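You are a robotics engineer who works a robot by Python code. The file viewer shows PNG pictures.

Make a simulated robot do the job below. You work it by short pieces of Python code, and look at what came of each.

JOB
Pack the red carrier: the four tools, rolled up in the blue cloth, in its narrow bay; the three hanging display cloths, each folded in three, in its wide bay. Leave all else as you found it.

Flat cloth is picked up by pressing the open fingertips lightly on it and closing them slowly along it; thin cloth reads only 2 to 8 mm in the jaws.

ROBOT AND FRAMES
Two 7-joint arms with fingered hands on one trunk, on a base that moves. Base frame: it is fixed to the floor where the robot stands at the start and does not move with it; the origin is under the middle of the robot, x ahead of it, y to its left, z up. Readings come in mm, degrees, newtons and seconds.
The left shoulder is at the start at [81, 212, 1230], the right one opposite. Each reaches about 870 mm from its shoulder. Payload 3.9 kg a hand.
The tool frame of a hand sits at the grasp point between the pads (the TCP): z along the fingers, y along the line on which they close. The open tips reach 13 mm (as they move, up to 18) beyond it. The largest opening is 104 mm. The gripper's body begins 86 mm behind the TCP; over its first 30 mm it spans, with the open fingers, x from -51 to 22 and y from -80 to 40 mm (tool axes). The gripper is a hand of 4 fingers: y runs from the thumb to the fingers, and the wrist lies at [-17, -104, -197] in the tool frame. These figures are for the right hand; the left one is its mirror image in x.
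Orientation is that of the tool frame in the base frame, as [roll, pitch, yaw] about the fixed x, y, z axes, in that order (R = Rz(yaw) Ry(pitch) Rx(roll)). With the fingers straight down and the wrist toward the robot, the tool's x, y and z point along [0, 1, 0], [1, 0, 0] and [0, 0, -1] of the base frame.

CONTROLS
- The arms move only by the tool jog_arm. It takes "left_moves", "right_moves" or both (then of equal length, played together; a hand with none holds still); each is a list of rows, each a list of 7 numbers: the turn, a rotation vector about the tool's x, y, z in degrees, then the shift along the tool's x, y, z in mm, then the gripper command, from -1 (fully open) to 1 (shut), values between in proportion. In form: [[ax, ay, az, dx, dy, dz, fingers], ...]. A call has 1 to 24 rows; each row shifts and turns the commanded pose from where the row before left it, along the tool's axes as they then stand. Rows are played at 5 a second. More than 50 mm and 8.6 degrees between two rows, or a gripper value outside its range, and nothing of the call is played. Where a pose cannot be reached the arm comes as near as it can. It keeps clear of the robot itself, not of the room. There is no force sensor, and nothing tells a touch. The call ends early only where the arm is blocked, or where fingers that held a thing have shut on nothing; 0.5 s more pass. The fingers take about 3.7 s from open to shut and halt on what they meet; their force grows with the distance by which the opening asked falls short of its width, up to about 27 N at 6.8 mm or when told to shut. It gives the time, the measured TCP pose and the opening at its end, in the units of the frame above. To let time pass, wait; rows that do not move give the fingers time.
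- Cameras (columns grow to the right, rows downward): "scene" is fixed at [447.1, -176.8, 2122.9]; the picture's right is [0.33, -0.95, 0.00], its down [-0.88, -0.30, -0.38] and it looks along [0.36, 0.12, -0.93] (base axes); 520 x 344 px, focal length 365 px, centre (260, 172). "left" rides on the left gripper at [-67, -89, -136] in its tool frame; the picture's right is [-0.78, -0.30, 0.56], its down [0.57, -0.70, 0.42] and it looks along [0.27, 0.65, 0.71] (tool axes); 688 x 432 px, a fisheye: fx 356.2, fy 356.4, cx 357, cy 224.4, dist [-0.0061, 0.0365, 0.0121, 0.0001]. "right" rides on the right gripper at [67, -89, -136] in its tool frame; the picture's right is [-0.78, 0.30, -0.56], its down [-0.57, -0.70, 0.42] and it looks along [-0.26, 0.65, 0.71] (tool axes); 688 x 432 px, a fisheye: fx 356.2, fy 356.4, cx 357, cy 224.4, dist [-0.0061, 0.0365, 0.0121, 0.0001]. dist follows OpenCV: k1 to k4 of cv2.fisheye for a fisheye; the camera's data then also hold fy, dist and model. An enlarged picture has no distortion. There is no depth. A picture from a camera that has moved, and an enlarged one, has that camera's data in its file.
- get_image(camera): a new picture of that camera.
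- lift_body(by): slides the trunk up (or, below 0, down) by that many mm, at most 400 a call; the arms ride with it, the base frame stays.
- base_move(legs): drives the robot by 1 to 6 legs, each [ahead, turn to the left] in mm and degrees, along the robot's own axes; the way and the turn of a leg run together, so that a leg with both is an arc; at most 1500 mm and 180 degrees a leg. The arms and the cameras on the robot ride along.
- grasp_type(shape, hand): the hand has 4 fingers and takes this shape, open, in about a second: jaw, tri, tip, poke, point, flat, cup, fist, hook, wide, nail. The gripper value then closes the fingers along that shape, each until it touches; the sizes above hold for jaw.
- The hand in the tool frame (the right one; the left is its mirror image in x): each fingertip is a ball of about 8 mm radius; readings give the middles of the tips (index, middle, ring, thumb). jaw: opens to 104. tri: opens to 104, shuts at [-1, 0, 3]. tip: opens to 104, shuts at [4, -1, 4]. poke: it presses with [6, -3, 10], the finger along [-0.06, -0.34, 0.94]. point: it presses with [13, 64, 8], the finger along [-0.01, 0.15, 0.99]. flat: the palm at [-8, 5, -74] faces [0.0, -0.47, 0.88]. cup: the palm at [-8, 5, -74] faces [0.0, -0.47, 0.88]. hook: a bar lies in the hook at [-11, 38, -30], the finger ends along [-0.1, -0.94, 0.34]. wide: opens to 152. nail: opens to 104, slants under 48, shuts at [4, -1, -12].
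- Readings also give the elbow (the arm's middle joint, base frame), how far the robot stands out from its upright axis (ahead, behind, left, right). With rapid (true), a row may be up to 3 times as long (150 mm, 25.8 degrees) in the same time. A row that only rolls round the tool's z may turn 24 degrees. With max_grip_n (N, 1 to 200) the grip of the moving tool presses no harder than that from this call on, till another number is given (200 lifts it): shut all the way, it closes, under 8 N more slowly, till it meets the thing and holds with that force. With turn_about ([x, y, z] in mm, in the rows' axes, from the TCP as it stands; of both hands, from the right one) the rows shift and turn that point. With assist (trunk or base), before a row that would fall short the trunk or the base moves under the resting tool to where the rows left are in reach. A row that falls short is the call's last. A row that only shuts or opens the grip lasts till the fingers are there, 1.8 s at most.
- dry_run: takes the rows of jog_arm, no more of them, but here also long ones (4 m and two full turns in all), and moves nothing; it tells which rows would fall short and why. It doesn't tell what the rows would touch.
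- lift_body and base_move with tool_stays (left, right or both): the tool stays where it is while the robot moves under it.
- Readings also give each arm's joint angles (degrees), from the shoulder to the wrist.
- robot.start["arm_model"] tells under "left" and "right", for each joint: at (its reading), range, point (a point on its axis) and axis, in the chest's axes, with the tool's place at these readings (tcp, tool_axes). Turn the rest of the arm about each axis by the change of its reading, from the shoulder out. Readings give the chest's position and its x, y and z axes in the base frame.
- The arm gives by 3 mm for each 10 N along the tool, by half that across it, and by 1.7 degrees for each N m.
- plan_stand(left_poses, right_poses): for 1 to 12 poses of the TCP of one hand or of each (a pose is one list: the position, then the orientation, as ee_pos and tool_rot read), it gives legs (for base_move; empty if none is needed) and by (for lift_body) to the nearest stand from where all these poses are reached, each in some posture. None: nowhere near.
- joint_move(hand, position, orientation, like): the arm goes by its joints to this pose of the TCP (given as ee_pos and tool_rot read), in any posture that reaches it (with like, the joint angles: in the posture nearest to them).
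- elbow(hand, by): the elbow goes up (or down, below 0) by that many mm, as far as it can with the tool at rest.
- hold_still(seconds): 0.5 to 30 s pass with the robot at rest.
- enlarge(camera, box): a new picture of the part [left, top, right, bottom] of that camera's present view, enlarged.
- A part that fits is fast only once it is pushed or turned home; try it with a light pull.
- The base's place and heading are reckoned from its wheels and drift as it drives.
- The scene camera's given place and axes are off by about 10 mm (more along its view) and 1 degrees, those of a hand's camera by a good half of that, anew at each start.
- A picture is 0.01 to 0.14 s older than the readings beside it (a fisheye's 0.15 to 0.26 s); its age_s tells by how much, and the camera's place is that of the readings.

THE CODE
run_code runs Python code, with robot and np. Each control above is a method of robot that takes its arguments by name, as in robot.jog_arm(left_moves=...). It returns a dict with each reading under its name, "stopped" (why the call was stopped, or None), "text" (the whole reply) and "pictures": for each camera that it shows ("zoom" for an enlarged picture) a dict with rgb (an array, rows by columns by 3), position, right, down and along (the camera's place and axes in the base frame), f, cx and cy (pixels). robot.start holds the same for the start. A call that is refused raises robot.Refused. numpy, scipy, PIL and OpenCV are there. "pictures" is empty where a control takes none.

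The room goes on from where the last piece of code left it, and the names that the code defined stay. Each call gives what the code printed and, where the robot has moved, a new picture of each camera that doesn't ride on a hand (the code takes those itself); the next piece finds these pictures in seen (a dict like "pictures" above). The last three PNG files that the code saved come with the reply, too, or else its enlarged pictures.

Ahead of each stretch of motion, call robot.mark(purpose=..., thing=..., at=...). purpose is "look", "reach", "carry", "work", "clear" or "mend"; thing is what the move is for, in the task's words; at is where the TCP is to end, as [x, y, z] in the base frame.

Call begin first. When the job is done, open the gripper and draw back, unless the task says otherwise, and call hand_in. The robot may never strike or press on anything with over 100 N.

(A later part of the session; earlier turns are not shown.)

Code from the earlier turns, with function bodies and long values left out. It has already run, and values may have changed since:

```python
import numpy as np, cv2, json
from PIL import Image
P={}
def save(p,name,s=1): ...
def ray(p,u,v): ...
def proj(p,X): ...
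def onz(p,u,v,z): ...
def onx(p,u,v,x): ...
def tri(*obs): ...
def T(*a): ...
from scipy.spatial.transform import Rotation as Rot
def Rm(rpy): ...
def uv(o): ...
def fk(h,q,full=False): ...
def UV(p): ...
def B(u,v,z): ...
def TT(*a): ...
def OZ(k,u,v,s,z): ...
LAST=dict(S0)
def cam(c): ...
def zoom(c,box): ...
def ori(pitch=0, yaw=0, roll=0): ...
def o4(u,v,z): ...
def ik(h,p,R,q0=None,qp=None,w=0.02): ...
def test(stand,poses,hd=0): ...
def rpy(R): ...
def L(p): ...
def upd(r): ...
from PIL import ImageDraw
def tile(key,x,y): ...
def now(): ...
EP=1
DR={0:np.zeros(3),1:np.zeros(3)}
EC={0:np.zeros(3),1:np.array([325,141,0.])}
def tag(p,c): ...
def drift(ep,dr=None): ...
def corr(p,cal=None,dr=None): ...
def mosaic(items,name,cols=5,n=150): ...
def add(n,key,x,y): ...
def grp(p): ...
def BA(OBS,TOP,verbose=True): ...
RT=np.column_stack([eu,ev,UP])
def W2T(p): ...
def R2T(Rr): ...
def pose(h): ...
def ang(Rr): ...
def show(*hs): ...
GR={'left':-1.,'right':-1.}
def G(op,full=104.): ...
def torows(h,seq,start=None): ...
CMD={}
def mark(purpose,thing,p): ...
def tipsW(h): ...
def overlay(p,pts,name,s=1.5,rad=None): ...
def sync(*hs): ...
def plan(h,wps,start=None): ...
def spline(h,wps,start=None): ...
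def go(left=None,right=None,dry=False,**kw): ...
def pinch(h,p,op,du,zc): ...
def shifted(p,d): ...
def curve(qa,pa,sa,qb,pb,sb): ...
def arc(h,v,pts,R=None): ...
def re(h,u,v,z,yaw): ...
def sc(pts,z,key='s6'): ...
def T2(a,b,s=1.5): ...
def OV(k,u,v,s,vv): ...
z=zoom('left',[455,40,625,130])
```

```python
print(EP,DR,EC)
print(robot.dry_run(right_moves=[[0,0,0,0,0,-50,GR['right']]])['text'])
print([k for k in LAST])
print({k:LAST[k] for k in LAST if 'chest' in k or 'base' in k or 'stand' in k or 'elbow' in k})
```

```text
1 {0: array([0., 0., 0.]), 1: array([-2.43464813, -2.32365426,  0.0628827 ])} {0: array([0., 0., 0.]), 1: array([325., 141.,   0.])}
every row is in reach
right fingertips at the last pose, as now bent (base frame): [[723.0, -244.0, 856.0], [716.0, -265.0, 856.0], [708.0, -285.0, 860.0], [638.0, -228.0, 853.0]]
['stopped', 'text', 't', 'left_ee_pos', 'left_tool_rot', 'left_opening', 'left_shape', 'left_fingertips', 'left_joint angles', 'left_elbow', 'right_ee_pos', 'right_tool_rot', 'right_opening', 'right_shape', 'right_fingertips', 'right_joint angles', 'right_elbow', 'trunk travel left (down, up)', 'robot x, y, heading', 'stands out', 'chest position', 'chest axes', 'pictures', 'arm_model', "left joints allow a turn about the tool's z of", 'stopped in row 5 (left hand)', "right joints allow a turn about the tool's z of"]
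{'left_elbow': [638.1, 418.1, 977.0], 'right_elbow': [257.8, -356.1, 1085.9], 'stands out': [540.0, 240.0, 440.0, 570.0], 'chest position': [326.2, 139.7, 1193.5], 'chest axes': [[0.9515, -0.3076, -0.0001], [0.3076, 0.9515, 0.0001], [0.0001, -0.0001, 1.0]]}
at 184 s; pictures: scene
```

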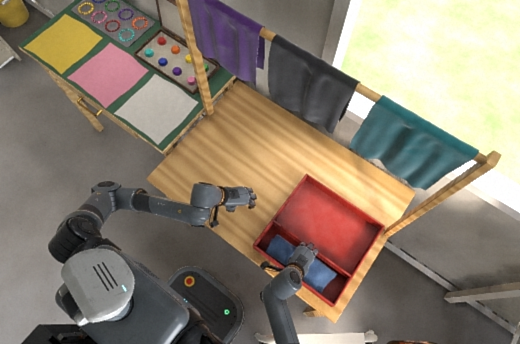

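```python
def wristd(h,stand,hd,p,R):
    Rh=Rot.from_euler('z',hd,degrees=True).as_matrix(); s=1 if h=='left' else -1
    sh=np.array(stand,float)+Rh@np.array([81,212*s,36]); w=np.array(p)+R@np.array([17*s,-104,-197]); return np.linalg.norm(w-sh)
for h in ('left','right'):
    for q4 in (2,10,20,30,45,60,90,120,144):
        q=np.array([10,35,0,q4,0,0,0.]); p,R,pts,ax=fk(h,q,True); s=1 if h=='left' else -1
        print(q4,round(np.linalg.norm(p+R@np.array([17*s,-104,-197])-np.array([81,212*s,36]))),end='; ')
    print()
cl=dict(teal=(10,-170),black=(302,122),purple=(573,398))
for u0 in (330,360,380):
  for cz in (1193,1093):
    for hd in (-25,-15,0,15,25):
        s=f'{u0} {cz} {hd:4d} '
        for n,(vl,vr) in cl.items():
            s+=f' {n} {wristd("left",(u0,240,cz),hd,(998,vl,1205),ori(120)):.0f} {wristd("right",(u0,240,cz),hd,(998,vr,1205),ori(120)):.0f}'
        for nm,p,pt in (('top',(950,1215),45),('mid',(975,930),25),('end',(825,800),20),('pull',(640,1350),70)):
            s+=f' | {nm} {wristd("left",(u0,240,cz),hd,(p[0],56,p[1]),ori(pt)):.0f} {wristd("right",(u0,240,cz),hd,(p[0],-124,p[1]),ori(pt)):.0f}'
        print(s)
```

```text
2 666; 10 667; 20 663; 30 655; 45 632; 60 599; 90 504; 120 374; 144 253; 
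2 666; 10 667; 20 663; 30 655; 45 632; 60 599; 90 504; 120 374; 144 253; 
330 1193  -25  teal 576 637 black 448 611 purple 481 707 | top 410 454 | mid 475 534 | end 460 471 | pull 345 208
330 1193  -15  teal 613 602 black 479 575 purple 496 676 | top 448 417 | mid 512 498 | end 490 443 | pull 365 191
330 1193    0  teal 667 557 black 531 520 purple 533 624 | top 503 371 | mid 566 453 | end 533 411 | pull 390 192
330 1193   15  teal 717 527 black 586 470 purple 581 569 | top 552 342 | mid 615 422 | end 571 395 | pull 408 221
330 1193   25  teal 747 517 black 622 442 purple 617 533 | top 580 335 | mid 645 412 | end 594 395 | pull 417 252
330 1093  -25  teal 547 611 black 410 584 purple 446 684 | top 434 476 | mid 450 512 | end 407 419 | pull 384 267
330 1093  -15  teal 586 574 black 444 546 purple 462 651 | top 470 441 | mid 489 475 | end 440 388 | pull 402 255
330 1093    0  teal 642 528 black 500 488 purple 501 597 | top 523 397 | mid 545 427 | end 488 350 | pull 424 255
330 1093   15  teal 694 495 black 558 434 purple 552 540 | top 570 370 | mid 596 393 | end 530 331 | pull 442 278
330 1093   25  teal 725 484 black 595 403 purple 590 501 | top 597 364 | mid 627 383 | end 554 331 | pull 450 303
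360 1193  -25  teal 557 610 black 422 583 purple 457 683 | top 393 426 | mid 456 507 | end 450 449 | pull 353 194
360 1193  -15  teal 593 576 black 453 547 purple 471 652 | top 430 390 | mid 493 472 | end 479 423 | pull 370 183
360 1193    0  teal 647 533 black 505 493 purple 506 602 | top 484 345 | mid 546 427 | end 519 393 | pull 390 193
360 1193   15  teal 695 504 black 559 444 purple 554 548 | top 531 318 | mid 594 398 | end 556 381 | pull 405 229
360 1193   25  teal 725 495 black 595 416 purple 589 511 | top 559 314 | mid 623 390 | end 577 383 | pull 411 262
360 1093  -25  teal 527 583 black 382 555 purple 420 659 | top 418 449 | mid 430 484 | end 396 395 | pull 391 257
360 1093  -15  teal 565 547 black 416 517 purple 435 627 | top 453 415 | mid 469 447 | end 428 364 | pull 406 248
360 1093    0  teal 621 501 black 472 459 purple 473 574 | top 504 373 | mid 524 400 | end 473 330 | pull 425 256
360 1093   15  teal 672 470 black 529 405 purple 524 517 | top 550 349 | mid 574 368 | end 513 314 | pull 438 284
360 1093   25  teal 702 461 black 567 374 purple 561 479 | top 577 344 | mid 604 360 | end 536 317 | pull 444 311
380 1193  -25  teal 544 593 black 406 565 purple 442 668 | top 382 407 | mid 444 489 | end 444 436 | pull 359 188
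380 1193  -15  teal 580 559 black 436 529 purple 455 637 | top 419 372 | mid 481 454 | end 472 410 | pull 374 180
380 1193    0  teal 633 516 black 488 476 purple 489 587 | top 472 328 | mid 533 411 | end 511 382 | pull 392 196
380 1193   15  teal 681 488 black 542 426 purple 536 534 | top 518 303 | mid 580 383 | end 546 372 | pull 403 236
380 1193   25  teal 710 480 black 577 399 purple 571 498 | top 545 300 | mid 608 376 | end 566 376 | pull 407 271
380 1093  -25  teal 513 565 black 363 536 purple 403 643 | top 408 432 | mid 418 465 | end 389 379 | pull 396 252
380 1093  -15  teal 552 529 black 397 497 purple 418 611 | top 443 398 | mid 456 428 | end 420 349 | pull 410 246
380 1093    0  teal 607 484 black 453 440 purple 455 559 | top 493 358 | mid 511 382 | end 464 317 | pull 426 258
380 1093   15  teal 657 454 black 511 386 purple 505 502 | top 537 335 | mid 560 352 | end 502 304 | pull 437 290
380 1093   25  teal 687 445 black 548 355 purple 542 464 | top 563 332 | mid 589 345 | end 524 309 | pull 441 318
at 184 s; pictures: none, as the robot has not moved
```

```python
def basepose():
    x,y,hd=LAST['robot x, y, heading']; R,t=drift(EP); p=RT.T@(R@np.array([x,y,0.])+t)
    d=RT.T@R@np.array([np.cos(np.radians(hd)),np.sin(np.radians(hd)),0]); return p[:2],np.degrees(np.arctan2(d[1],d[0]))
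print(basepose(),LAST['robot x, y, heading'])
def after(leg,bp=None):
    (b,h0)=bp or basepose(); s,a=leg; ar=np.radians(a)
    d=np.array([s,0.]) if abs(a)<1e-6 else s/ar*np.array([np.sin(ar),1-np.cos(ar)])
    c,sn=np.cos(np.radians(h0)),np.sin(np.radians(h0)); return b+np.array([[c,-sn],[sn,c]])@d,h0+a
def before(p,R,leg):
    b0,h0=basepose(); b1,h1=after(leg); Rz=Rot.from_euler('z',h0-h1,degrees=True).as_matrix()
    return np.r_[b0,0]+Rz@(np.array(p,float)-np.r_[b1,0]),Rz@R
leg=(62,-15); print(after(leg))
pl,Rl=before((800,45,1010),ori(62),leg); pr,Rr=before((800,-150,1010),ori(62),leg); print(pl,pr)
rr=spline('right',[((721,-22,828),ori(3),None,1),((722,-22,865),ori(5),None,1),((pr[0]-25,-15,945),ori(32,7),None,4),(pr,Rr,None,5)])
ll=spline('left',[(pl,Rl,G(68),11)])
r=go(ll,rr,dry=True)
print([np.linalg.norm(a[0]-b[0]).round() for a,b in zip(ll,rr)])
```

```text
(array([261.62747436, 231.41749205]), np.float64(0.3753751262311679)) [322.8, 141.5, -17.7]
(array([322.97321397, 223.7497003 ]), np.float64(-14.624624873768832))
[ 768.66379357  182.22215734 1010.        ] [ 819.13350736   -6.13337878 1010.        ]
left 11 rows; max step 13.2 7.1
right 11 rows; max step 37.0 7.0
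every row is in reach
left fingertips at the last pose, as now bent (base frame): [[808.0, -74.0, 1035.0], [809.0, -53.0, 1035.0], [807.0, -32.0, 1037.0], [779.0, -62.0, 981.0]]
right fingertips at the last pose, as now bent (base frame): [[804.0, -248.0, 1045.0], [802.0, -270.0, 1045.0], [797.0, -291.0, 1046.0], [762.0, -256.0, 970.0]]
[np.float64(260.0), np.float64(251.0), np.float64(243.0), np.float64(236.0), np.float64(230.0), np.float64(225.0), np.float64(220.0), np.float64(214.0), np.float64(208.0), np.float64(202.0), np.float64(195.0)]
at 184 s; pictures: scene
```

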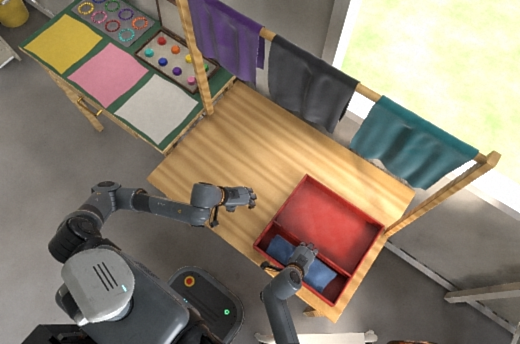

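```python
P['zs']=zoom('scene',[140,230,400,344])
im=Image.fromarray(P['zs']['rgb']); print(im.size)
d=ImageDraw.Draw(im)
def outline(b,h,z):
    pts=[]
    for cx,cy,a0 in ((285-90,220-90,0),(-240+90,220-90,90),(-240+90,-220+90,180),(285-90,-220+90,270)):
        for a in np.radians(np.linspace(a0,a0+90,6)): pts.append((cx+90*np.cos(a),cy+90*np.sin(a)))
    c,s=np.cos(np.radians(h)),np.sin(np.radians(h)); pts=np.array(pts)@np.array([[c,s],[-s,c]])+b
    return [tuple(proj(corr(P['zs']),B(p[0],p[1],z))) for p in np.vstack([pts,pts[:1]])]
d.line(outline(*basepose(),250),fill=(0,255,0)); d.line(outline(np.array([328,232]),-14.6,250),fill=(255,255,0))
for p in [(399,-58,0),(399,-58,250),(484,-128,650),(622,-243,759)]:
    x,y=proj(corr(P['zs']),B(*p)); d.ellipse([x-3,y-3,x+3,y+3],outline=(255,0,255))
im.resize((im.width*2,im.height*2),Image.LANCZOS).save('a.png')
P['zl']=cam('left'); save(P['zl'],'l.png',1.5)
```

```text
(520, 344)
at 184 s; pictures: a.png, l.png
```

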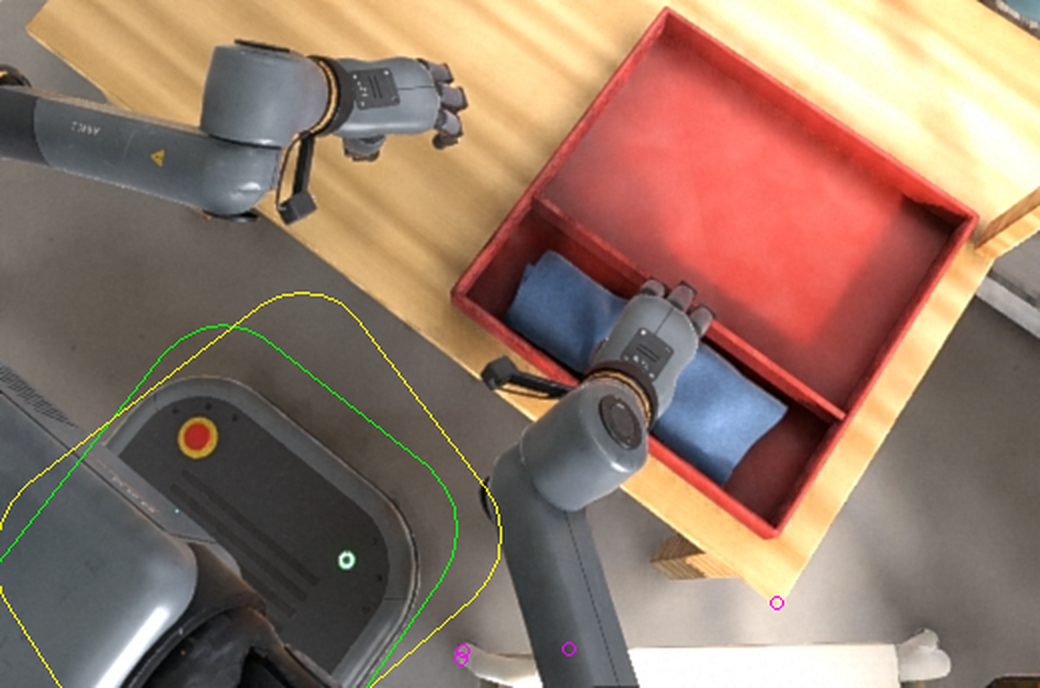

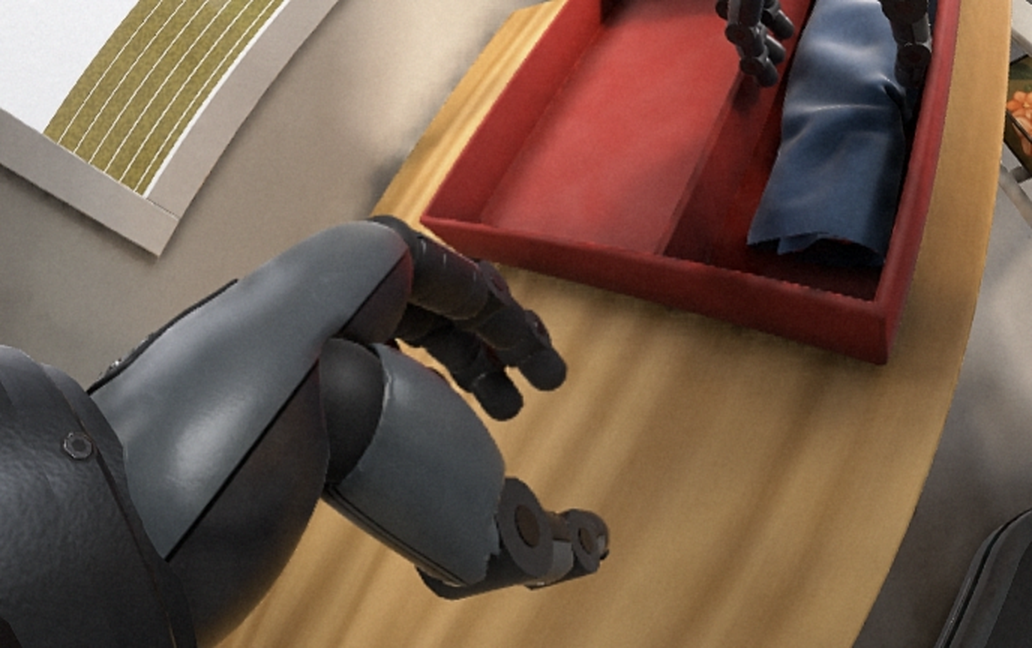

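```python
leg=(68,-15)
pl,Rl=before((805,45,1010),ori(62),leg); pr,Rr=before((805,-150,1010),ori(62),leg)
rr=spline('right',[((721,-22,828),ori(3),None,1),((722,-22,865),ori(5),None,1),((pr[0]-25,-15,945),ori(32,7),None,4),(pr,Rr,None,5)])
ll=spline('left',[(pl,Rl,G(68),11)])
mark('clear','the tool roll',rr[1][0])
go(ll,rr)
P['roll_s']=zoom('scene',[245,195,375,310])
mark('reach','the teal display cloth',(805,-150,1010))
r=upd(robot.base_move(legs=[list(leg)])); print(r['text'])
DR[2]=DR[1].copy(); EC[2]=EC[1].copy(); EP=2
sync(); show(); print(basepose())
now(); save(P['left_now'],'l.png',1.5); save(P['right_now'],'r.png',1.5); save(P['roll_s'],'a.png')
```

```text
left off [1.6 0.2 0.7] left uvz [ 769.1  182.9 1010.7] pitch,yaw,roll [61.9 15.1  0. ] open 68.8 tips [[-11.5, 41.4, 3.7], [11.2, 42.0, 4.0], [32.7, 41.5, 0.7], [-0.5, -42.4, 3.1]] q [ 27.  11. -70.  99. -71. -93.  83.] t 186.9
right off [ 1.1  0.4 -0.5] right uvz [ 819.2   -5.3 1009.5] pitch,yaw,roll [62. 15.  0.] open 68.5 tips [[10.8, 40.8, 4.1], [-10.3, 41.9, 4.1], [-33.1, 42.0, -0.1], [-0.8, -42.7, 3.3]] q [-17.  24.  -4. 117. -54.   6.  77.] t 186.9
t: 188.8
left_ee_pos: [782.0, -202.5, 1010.0]
left_tool_rot: [118.2, 0.0, 72.0]
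left_opening: 68.8
left_shape: jaw
left_fingertips: [[-11.5, 41.4, 3.7], [11.2, 42.0, 4.0], [32.7, 41.5, 0.7], [-0.5, -42.4, 3.1]]
left_joint angles: [26.9, 10.8, -69.7, 99.5, -70.6, -93.1, 83.2]
left_elbow: [698.2, 193.9, 940.0]
right_ee_pos: [721.3, -387.8, 1009.9]
right_tool_rot: [118.0, -0.1, 72.1]
right_opening: 68.5
right_shape: jaw
right_fingertips: [[10.8, 40.8, 4.1], [-10.3, 41.9, 4.1], [-33.1, 42.0, -0.1], [-0.8, -42.7, 3.3]]
right_joint angles: [-17.0, 24.0, -3.6, 117.5, -53.5, 5.8, 77.2]
right_elbow: [209.8, -177.1, 932.1]
trunk travel left (down, up): [-646.0, 294.0]
robot x, y, heading: [387.3, 113.2, -33.1]
stands out: [590.0, 240.0, 300.0, 400.0]
chest position: [385.5, 111.8, 1192.7]
chest axes: [[0.8405, -0.5418, 0.0003], [0.5418, 0.8405, -0.0002], [-0.0002, 0.0003, 1.0]]
left uvz [ 804.9   46.9 1010. ] pitch,yaw,roll [61.8  0.1  0. ] open 68.8 tips [[-11.5, 41.4, 3.7], [11.2, 42.0, 4.0], [32.7, 41.5, 0.7], [-0.5, -42.4, 3.1]] q [ 27.  11. -70. 100. -71. -93.  83.] t 188.8
right uvz [ 804.7 -148.1 1009.9] pitch,yaw,roll [62.   0.2  0.1] open 68.5 tips [[10.8, 40.8, 4.1], [-10.3, 41.9, 4.1], [-33.1, 42.0, -0.1], [-0.8, -42.7, 3.3]] q [-17.  24.  -4. 118. -54.   6.  77.] t 188.8
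(array([331.7249268 , 224.52639908]), np.float64(-15.024624873768836))
at 189 s; pictures: scene, l.png, r.png, a.png
```

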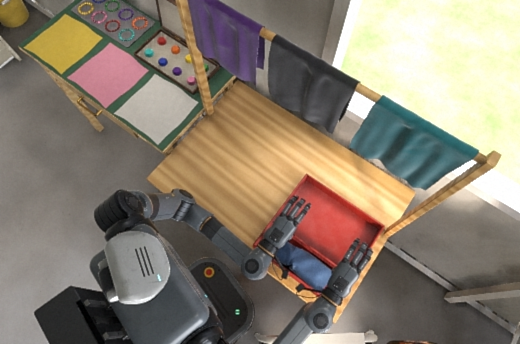

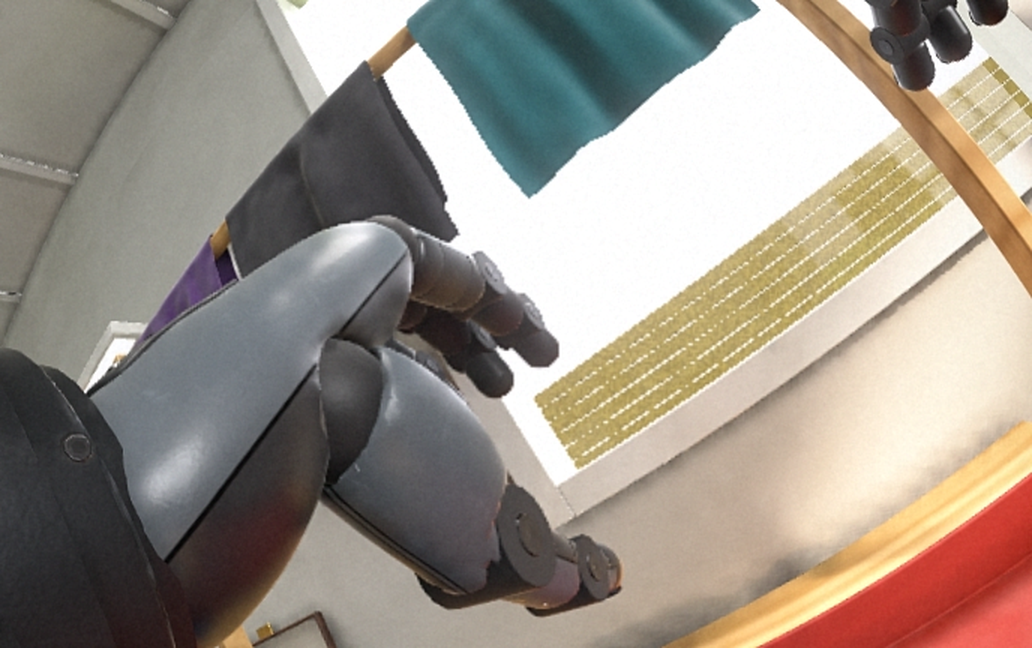

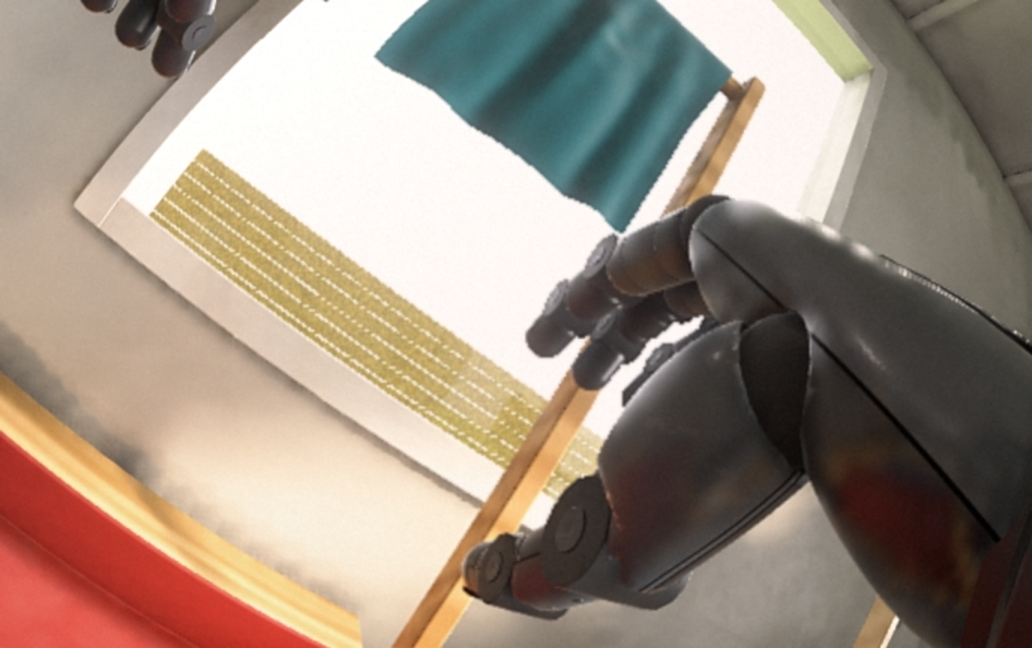

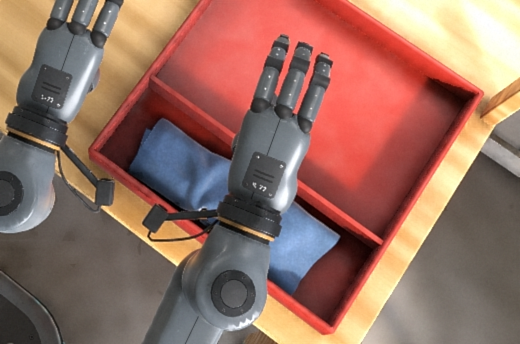

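```python
P['t_s']=zoom('scene',[335,80,490,200]); P['t_l']=zoom('left',[320,0,540,160]); P['t_r']=zoom('right',[230,0,450,180])
for k in('t_s','t_l','t_r'): save(P[k],k+'.png'); print(P[k]['rgb'].shape)
```

```text
(344, 520, 3)
(688, 688, 3)
(688, 688, 3)
at 189 s; pictures: t_s.png, t_l.png, t_r.png
```

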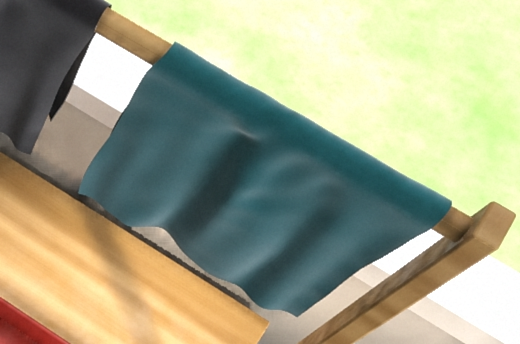

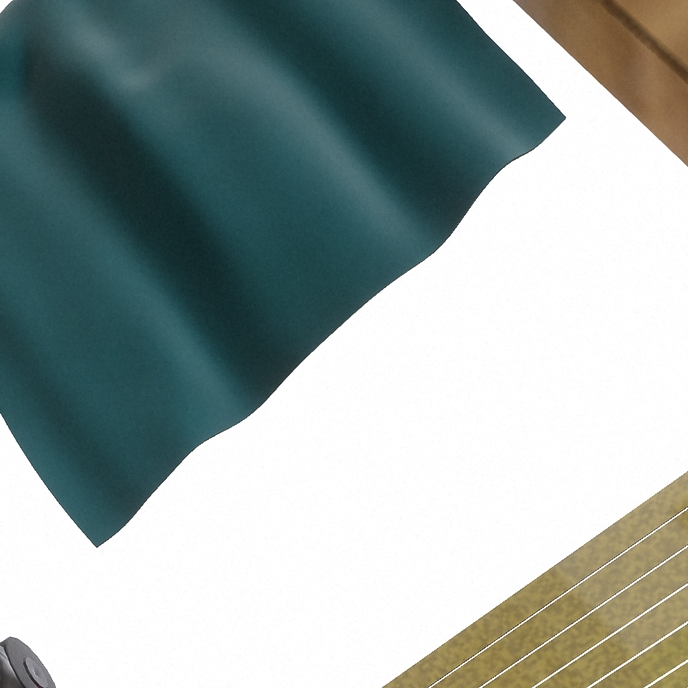

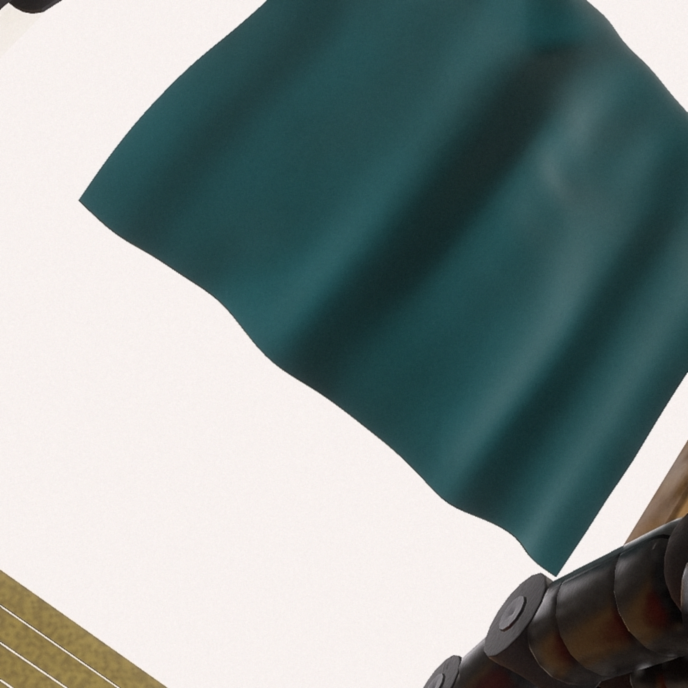

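```python
Lc=[('t_l',97,547,1),('t_r',79,200,1),('t_s',79,193,1)]; Rc=[('t_l',566,117,1),('t_r',556,576,1),('t_s',297,316,1)]
for c in (Lc,Rc): print(TT(*c),TT(c[0],c[2]),TT(c[1],c[2]),TT(c[0],c[1]))
print('top',OZ('t_s',176,42,1,1420),OZ('t_s',451,203,1,1420))
zl=TT(*Lc)[0][2]; zr=TT(*Rc)[0][2]
for k,pts in (('t_s',[(79,193),(105,209),(132,226),(160,227),(180,252),(215,275),(240,286),(255,305),(277,306),(297,316)]),('t_l',[(97,547),(130,522),(195,447),(250,412),(300,360),(370,300),(437,251),(505,165),(530,150),(566,117)]),('t_r',[(79,200),(115,232),(220,303),(268,357),(380,437),(445,498),(512,531),(556,576)])):
    print(k,[list(OZ(k,a,b,1,zl+(zr-zl)*i/(len(pts)-1))[:2]) for i,(a,b) in enumerate(pts)])
```

```text
(array([ 998.9,   32.9, 1179. ]), [3.7, 3.7, 4.4]) (array([ 999.9,   34.1, 1176.3]), [3.3, 3.3]) (array([ 997.5,   33.8, 1181.7]), [3.3, 3.3]) (array([ 993. ,   29.3, 1175.8]), [2.9, 2.9])
(array([1002.4, -200.4, 1190.5]), [2.9, 2.4, 5.1]) (array([1003. , -199.3, 1189.9]), [4.0, 4.0]) (array([1002.9, -199. , 1191.3]), [3.7, 3.7]) (array([ 995.9, -200.4, 1187.4]), [0.6, 0.6])
top [1025.6   27.6 1420. ] [1024.1 -205.9 1420. ]
t_s [[np.float64(998.0), np.float64(37.1)], [np.float64(997.6), np.float64(7.1)], [np.float64(996.9), np.float64(-23.8)], [np.float64(1011.7), np.float64(-46.4)], [np.float64(999.4), np.float64(-75.3)], [np.float64(997.8), np.float64(-114.1)], [np.float64(1001.4), np.float64(-138.6)], [np.float64(992.1), np.float64(-159.1)], [np.float64(1002.9), np.float64(-176.1)], [np.float64(1004.5), np.float64(-195.7)]]
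t_l [[np.float64(1006.0), np.float64(31.6)], [np.float64(1010.4), np.float64(13.8)], [np.float64(997.7), np.float64(-27.1)], [np.float64(1007.9), np.float64(-53.6)], [np.float64(1003.2), np.float64(-80.5)], [np.float64(1004.7), np.float64(-114.7)], [np.float64(1011.9), np.float64(-146.1)], [np.float64(996.1), np.float64(-176.1)], [np.float64(1002.1), np.float64(-187.9)], [np.float64(1003.0), np.float64(-203.7)]]
t_r [[np.float64(992.9), np.float64(28.9)], [np.float64(997.2), np.float64(14.7)], [np.float64(990.6), np.float64(-29.2)], [np.float64(1002.1), np.float64(-53.2)], [np.float64(996.8), np.float64(-105.9)], [np.float64(1004.2), np.float64(-143.0)], [np.float64(992.2), np.float64(-172.3)], [np.float64(1000.3), np.float64(-202.1)]]
at 189 s; pictures: none, as the robot has not moved
```

```python
def OU(k,u,v,s,uu):
    q=corr(P[k]); o,d=ray(q,*uv((k,u,v,s))); o=UV(o); d=UV(d); return (o+d*(uu-o[0])/d[0]).round(1)
for uu in (995,1010,1025):
    print(uu,'right cam',OU('right_now',675,195,1.5,uu),OU('right_now',705,195,1.5,uu),OU('right_now',520,465,1.5,uu),OU('right_now',552,470,1.5,uu))
    print(uu,'left cam',OU('t_l',515,0,1,uu),OU('t_l',688,165,1,uu))
    print(uu,'scene',OU('t_s',300,343,1,uu),OU('t_s',350,343,1,uu),OU('t_s',466,222,1,uu))
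P['t_r2']=zoom('right',[380,30,530,180]); save(P['t_r2'],'a.png')
```

```text
995 right cam [ 995.  -221.1 1250. ] [ 995.  -245.4 1272.3] [ 995.  -223.  1001.5] [ 995.  -246.1 1010.2]
995 left cam [ 995.  -213.9 1236.4] [ 995.  -215.3 1142.2]
995 scene [ 995.  -214.8 1166.6] [ 995.  -241.4 1217.1] [ 995.  -213.6 1448.1]
1010 right cam [1010.  -227.1 1261.1] [1010.  -252.5 1284.3] [1010.  -229.1 1001.8] [1010.  -253.1 1010.9]
1010 left cam [1010.  -222.1 1246.4] [1010.  -223.5 1148.2]
1010 scene [1010.  -220.2 1138.6] [1010.  -247.5 1190.6] [1010.  -218.9 1428.3]
1025 right cam [1025.  -233.1 1272.1] [1025.  -259.5 1296.4] [1025.  -235.2 1002.1] [1025.  -260.2 1011.6]
1025 left cam [1025.  -230.4 1256.4] [1025.  -231.8 1154.2]
1025 scene [1025.  -225.5 1110.6] [1025.  -253.7 1164. ] [1025.  -224.2 1408.5]
at 189 s; pictures: a.png
```

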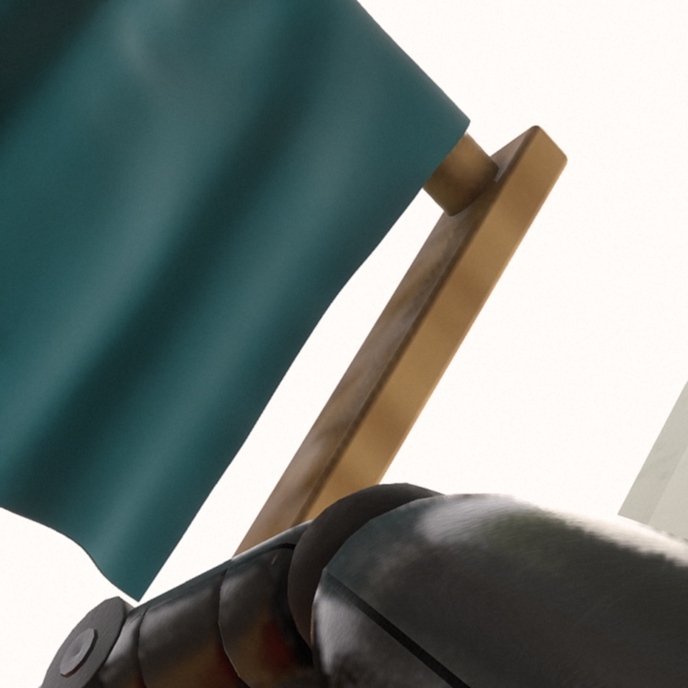

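```python
DEL={'left':-10,'right':4}
def Rg(h,pitch,yaw=0): return ori(pitch,yaw)@Rot.from_euler('y',DEL[h],degrees=True).as_matrix()
def both(wps,vl,vr,kind=spline,start=None):
    # wps: (u,dv,z,pitch,grip,n)
    return [kind(h,[((w[0],v+w[1],w[2]),Rg(h,w[3]),w[4],w[5]) for w in wps],start and start[h]) for h,v in(('left',vl),('right',vr))]
def dry(wps,vl,vr):
    l,r=both(wps,vl,vr,plan); rows={'left_moves':torows('left',l),'right_moves':torows('right',r)}
    t=robot.dry_run(**rows)['text']; print('\n'.join(x for x in t.split('\n') if 'fingertips' not in x))
A=[(900,0,1090,100,None,1),(960,0,1150,125,None,1),(999,0,1206,130,None,1)]
for pull in ([(900,0,1280,125,None,1),(790,0,1420,110,None,1),(710,0,1620,85,None,1)],[(900,0,1260,125,None,1),(760,0,1350,110,None,1),(650,0,1480,90,None,1)]):
    F=[(800,45,1420,60,None,1),(950,50,1215,45,None,1),(815,50,1060,35,None,1),(985,50,930,30,None,1),(845,50,800,25,None,1)]
    dry(A+pull+F,6,-174); print('--')
```

```text
every row is in reach
--
right hand would fall short: row 10, 11 (row 10: joint 1, 2, 7 at its end (1 is at the shoulder); short by 100.0 mm and 2.0 degrees; another posture of the arm reaches the last pose; with assist the robot looks for a place from which the rows are in reach)
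--
at 189 s; pictures: scene
```

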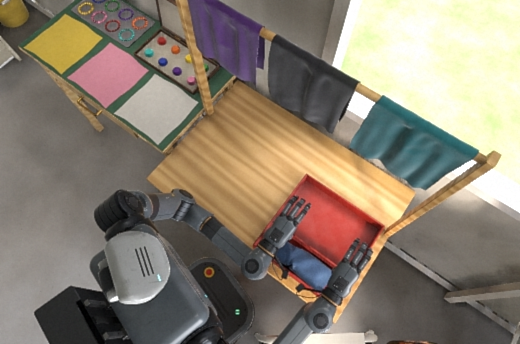

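```python
def hemreach(h,g,n=(5,4,2,2),op=52,pitch=130):
    g=np.array(g,float); p0=CMD[h][0]; a=g+[-38,0,-56]
    return spline(h,[((p0+a)/2+[8,0,-6],Rg(h,(ang(CMD[h][1])[0]+pitch)/2+2),G(op),n[0]),(a,Rg(h,pitch-4),None,n[1]),(g+[-6,0,-24],Rg(h,pitch),None,n[2]),(g,None,None,n[3])])
gl,gr=(1000,6,1200),(997,-174,1212)
ll,rr=hemreach('left',gl),hemreach('right',gr)
go(ll,rr,dry=True)
mark('reach','the teal display cloth',gr)
go(ll,rr)
now(); save(P['left_now'],'l.png',1.5); save(P['right_now'],'r.png',1.5); save(zoom('scene',[320,80,490,220]),'a.png',1.5)
```

```text
left 13 rows; max step 26.9 7.5
right 13 rows; max step 27.5 7.2
every row is in reach
left fingertips at the last pose, as now bent (base frame): [[928.0, -305.0, 1232.0], [937.0, -285.0, 1236.0], [944.0, -264.0, 1236.0], [983.0, -312.0, 1169.0]]
right fingertips at the last pose, as now bent (base frame): [[877.0, -454.0, 1246.0], [871.0, -475.0, 1247.0], [862.0, -496.0, 1246.0], [925.0, -482.0, 1181.0]]
left off [ 0.  -1.1 -0.7] left uvz [1000.     4.9 1199.3] pitch,yaw,roll [129.5  -7.7   6.3] open 51.1 tips [[-10.6, 33.2, 3.6], [11.4, 34.5, 3.9], [31.5, 34.1, -0.1], [0.6, -35.4, 3.0]] q [  68.   12.  -69.   33. -102.  -92.  140.] t 192.2
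right off [-0.5 -0.5  0.2] right uvz [ 996.5 -174.5 1212.2] pitch,yaw,roll [129.9   3.   -2.6] open 51.1 tips [[10.4, 33.0, 4.1], [-11.0, 33.5, 3.9], [-31.4, 34.0, 0.0], [-0.3, -34.7, 2.6]] q [51. 11. -4. 40. 12. 79. 11.] t 192.2
at 192 s; pictures: scene, l.png, r.png, a.png
```

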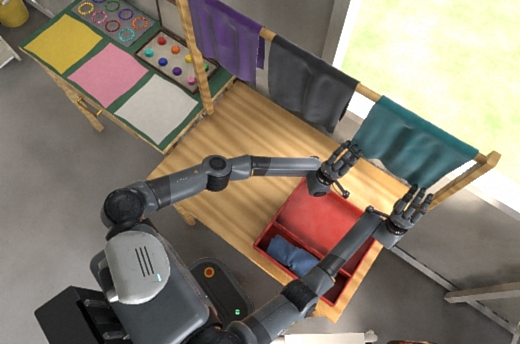

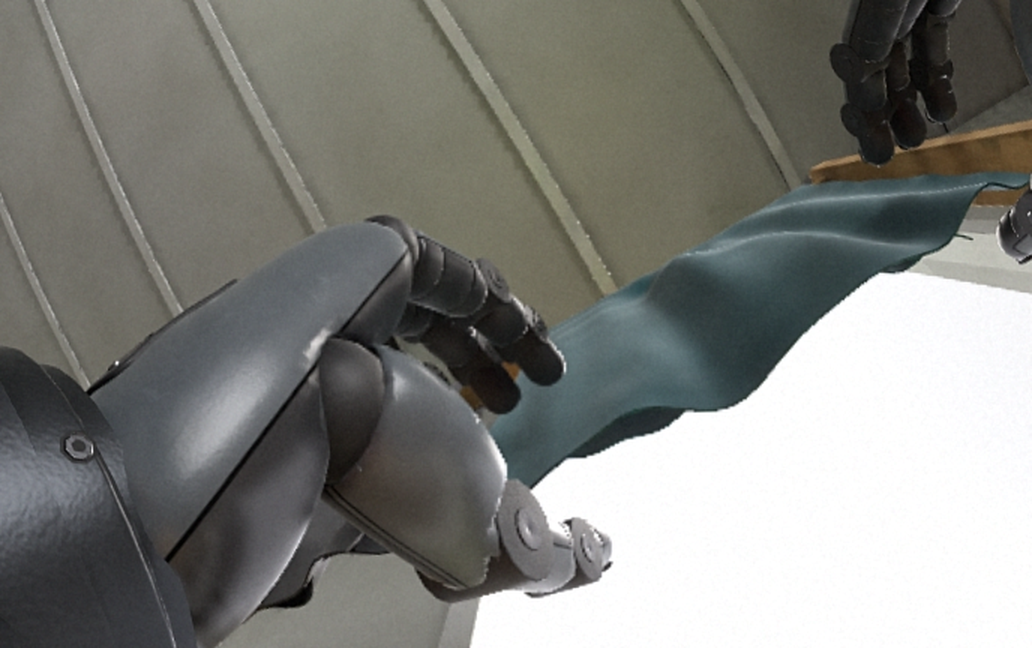

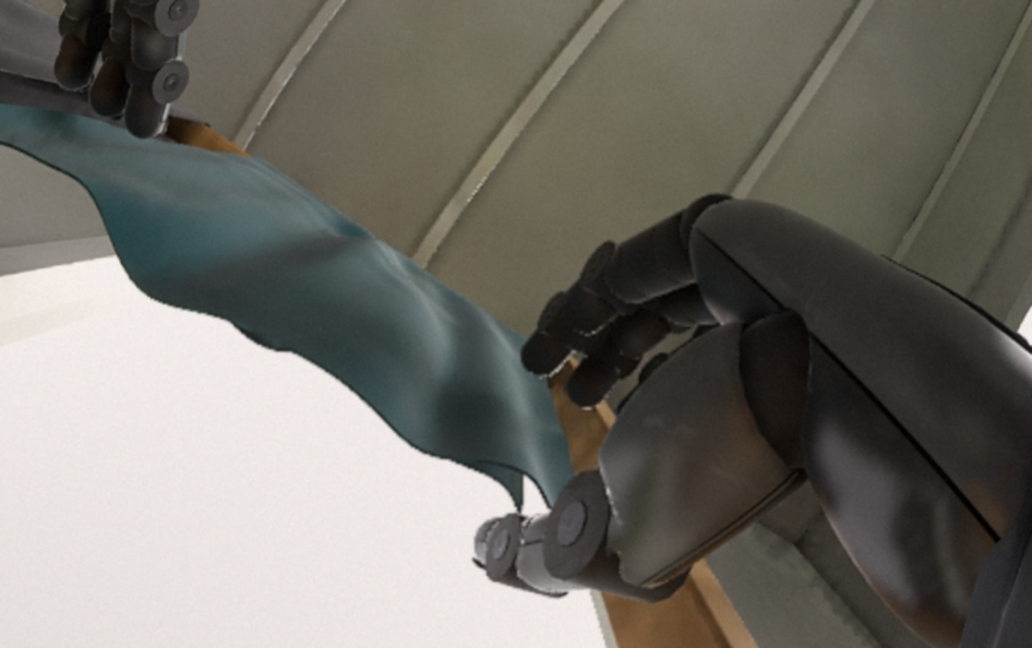

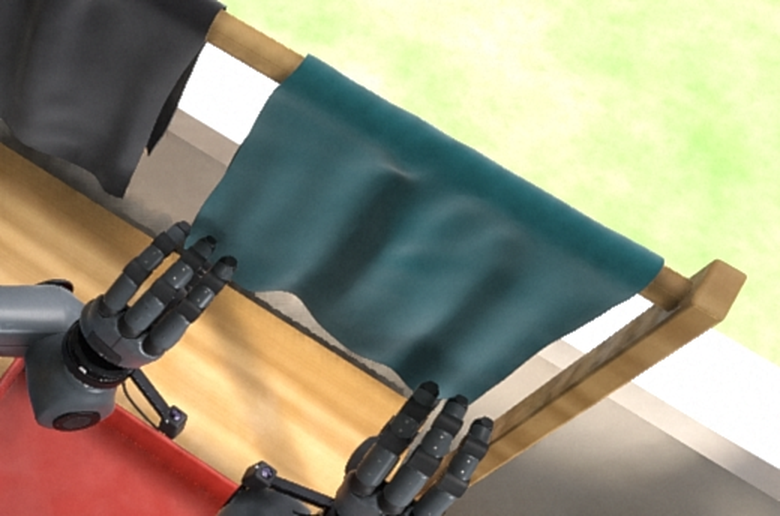

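```python
now()
P['x_l']=zoom('left',[560,60,688,200]); P['x_r']=zoom('right',[0,20,140,160])
save(P['x_l'],'l.png'); save(P['x_r'],'r.png')
for z in (1175,1180): print('L',[list(OZ('left_now',a,b,1.5,z)) for a,b in [(533,488),(562,462),(610,420),(650,406),(720,408)]])
for z in (1185,1190): print('R',[list(OZ('right_now',a,b,1.5,z)) for a,b in [(550,505),(527,474),(470,462),(415,447)]])
```

```text
L [[np.float64(1002.6), np.float64(7.4), np.float64(1175.0)], [np.float64(999.3), np.float64(-4.0), np.float64(1175.0)], [np.float64(994.7), np.float64(-21.9), np.float64(1175.0)], [np.float64(996.7), np.float64(-33.4), np.float64(1175.0)], [np.float64(1007.7), np.float64(-50.6), np.float64(1175.0)]]
L [[np.float64(1004.8), np.float64(9.0), np.float64(1180.0)], [np.float64(1001.4), np.float64(-2.9), np.float64(1180.0)], [np.float64(996.7), np.float64(-21.3), np.float64(1180.0)], [np.float64(998.7), np.float64(-33.3), np.float64(1180.0)], [np.float64(1010.1), np.float64(-51.1), np.float64(1180.0)]]
R [[np.float64(1006.1), np.float64(-178.6), np.float64(1185.0)], [np.float64(1001.3), np.float64(-167.5), np.float64(1185.0)], [np.float64(1006.4), np.float64(-152.6), np.float64(1185.0)], [np.float64(1010.7), np.float64(-138.2), np.float64(1185.0)]]
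R [[np.float64(1008.4), np.float64(-181.0), np.float64(1190.0)], [np.float64(1003.3), np.float64(-169.4), np.float64(1190.0)], [np.float64(1008.7), np.float64(-154.0), np.float64(1190.0)], [np.float64(1013.1), np.float64(-139.0), np.float64(1190.0)]]
at 192 s; pictures: l.png, r.png
```

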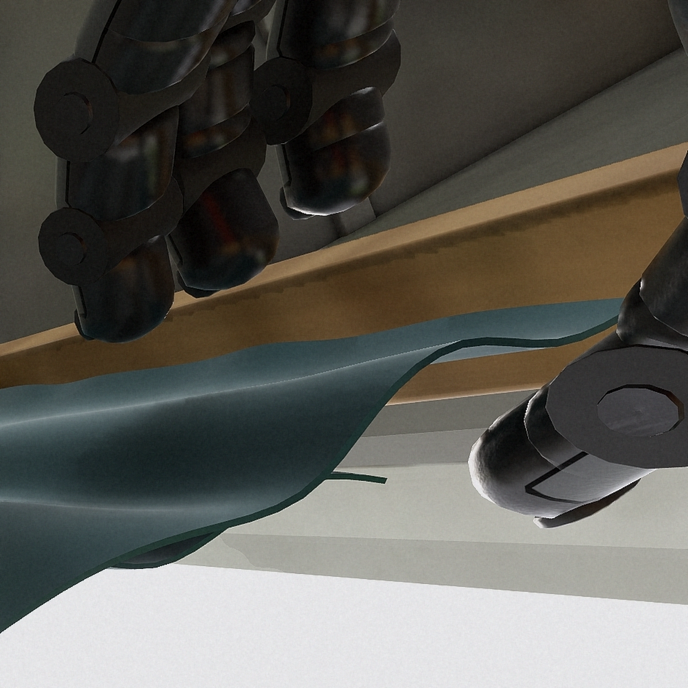

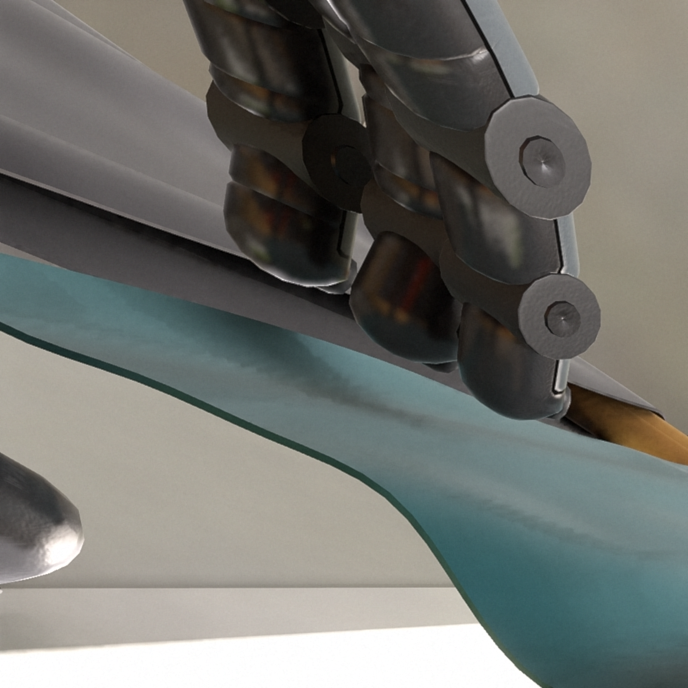

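```python
ll=plan('left',[((1002,6,1200),None,1,1),(None,None,1,2)]); rr=plan('right',[((1002,-174,1211),None,1,1),(None,None,1,2)])
go(ll,rr,max_grip_n=20)
now(); save(P['left_now'],'l.png',1.5); save(P['right_now'],'r.png',1.5); save(zoom('scene',[320,80,490,220]),'a.png',1.5)
```

```text
left off [ 0.5 -0.7  0. ] left uvz [1002.5    5.3 1200. ] pitch,yaw,roll [129.5  -7.7   6.3] open 25.5 tips [[-8.2, 19.4, 4.0], [10.5, 20.6, 4.3], [31.5, 21.1, -0.1], [0.2, -23.4, 2.1]] q [  68.   11.  -69.   32. -102.  -92.  140.] t 193.3
right off [ 0.2 -0.1  0.2] right uvz [1002.2 -174.1 1211.2] pitch,yaw,roll [129.9   3.   -2.6] open 28.1 tips [[9.1, 21.2, 4.1], [-10.2, 21.3, 3.8], [-30.7, 20.4, -0.5], [0.6, -24.1, 3.5]] q [53. 11. -5. 36. 13. 81. 11.] t 193.3
at 195 s; pictures: scene, l.png, r.png, a.png
```

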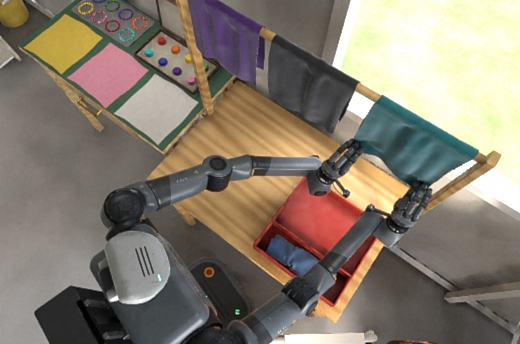

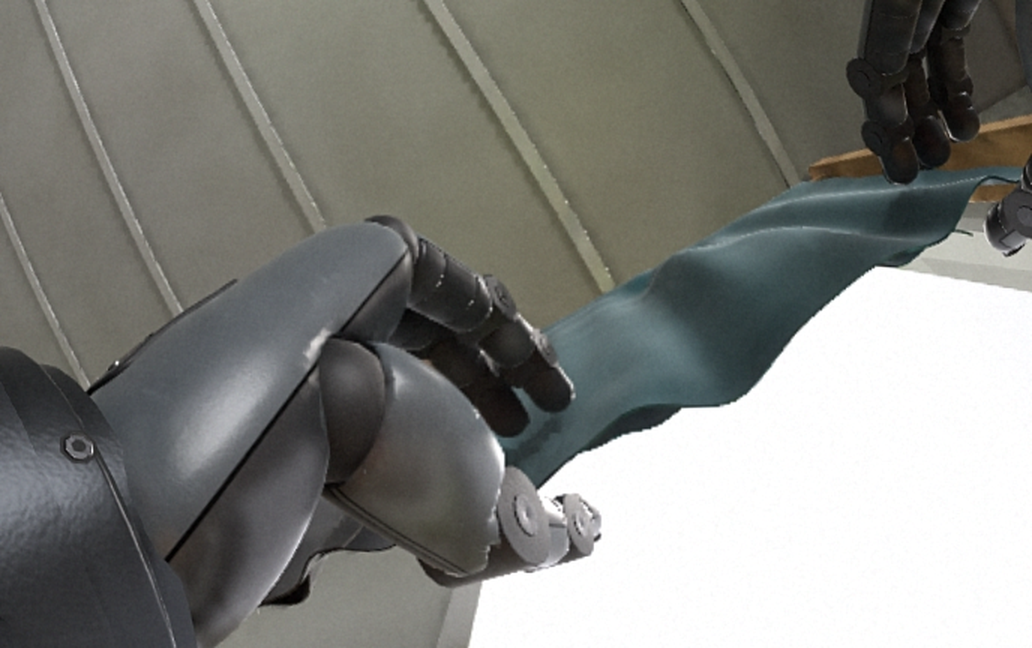

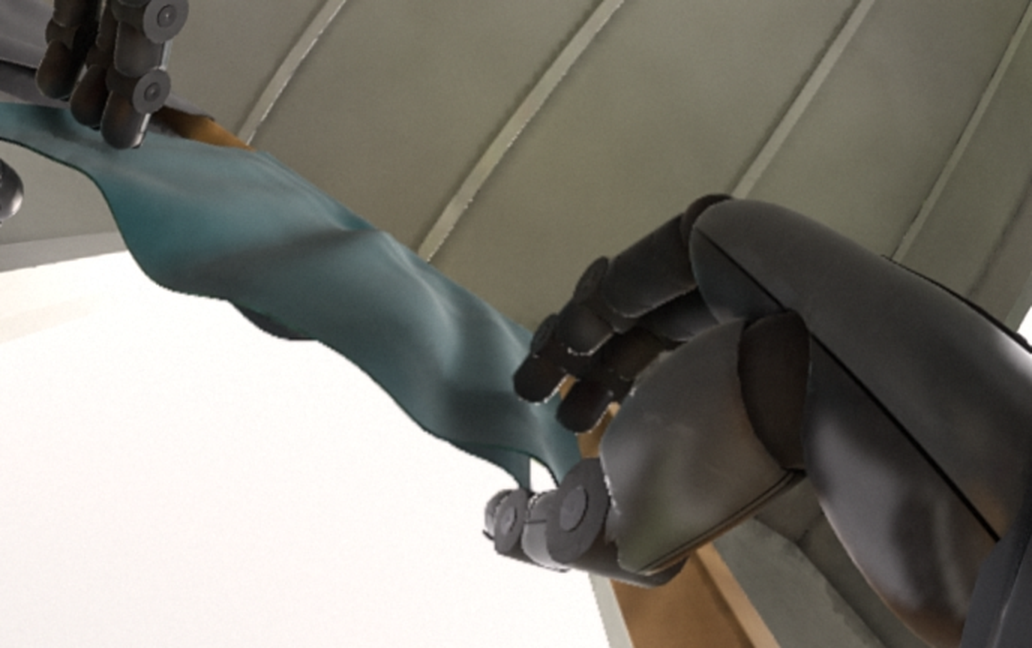

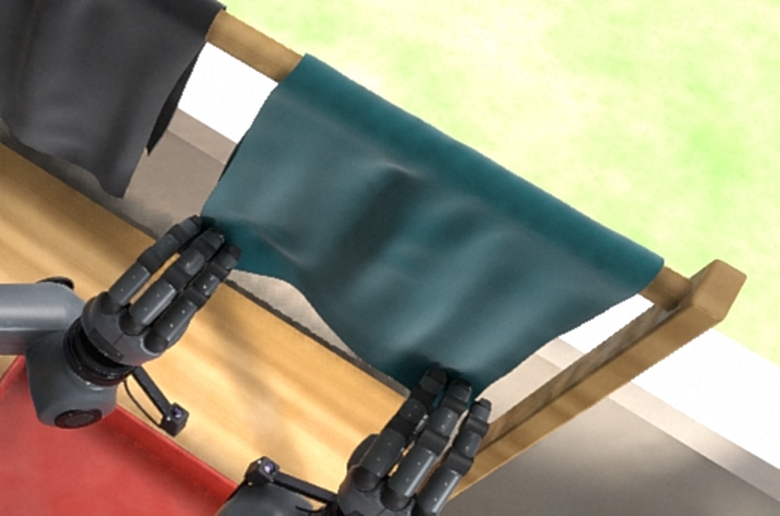

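```python
now(); save(P['left_now'],'l.png',1.5); save(P['right_now'],'r.png',1.5)
r=robot.get_image(camera='scene'); print(r['text']); print(r.keys())
save(zoom('left',[300,100,688,400]),'a.png',1.3)
```

```text
taken
dict_keys(['stopped', 'text', 'taken', 'pictures'])
at 197 s; pictures: l.png, r.png, a.png
```

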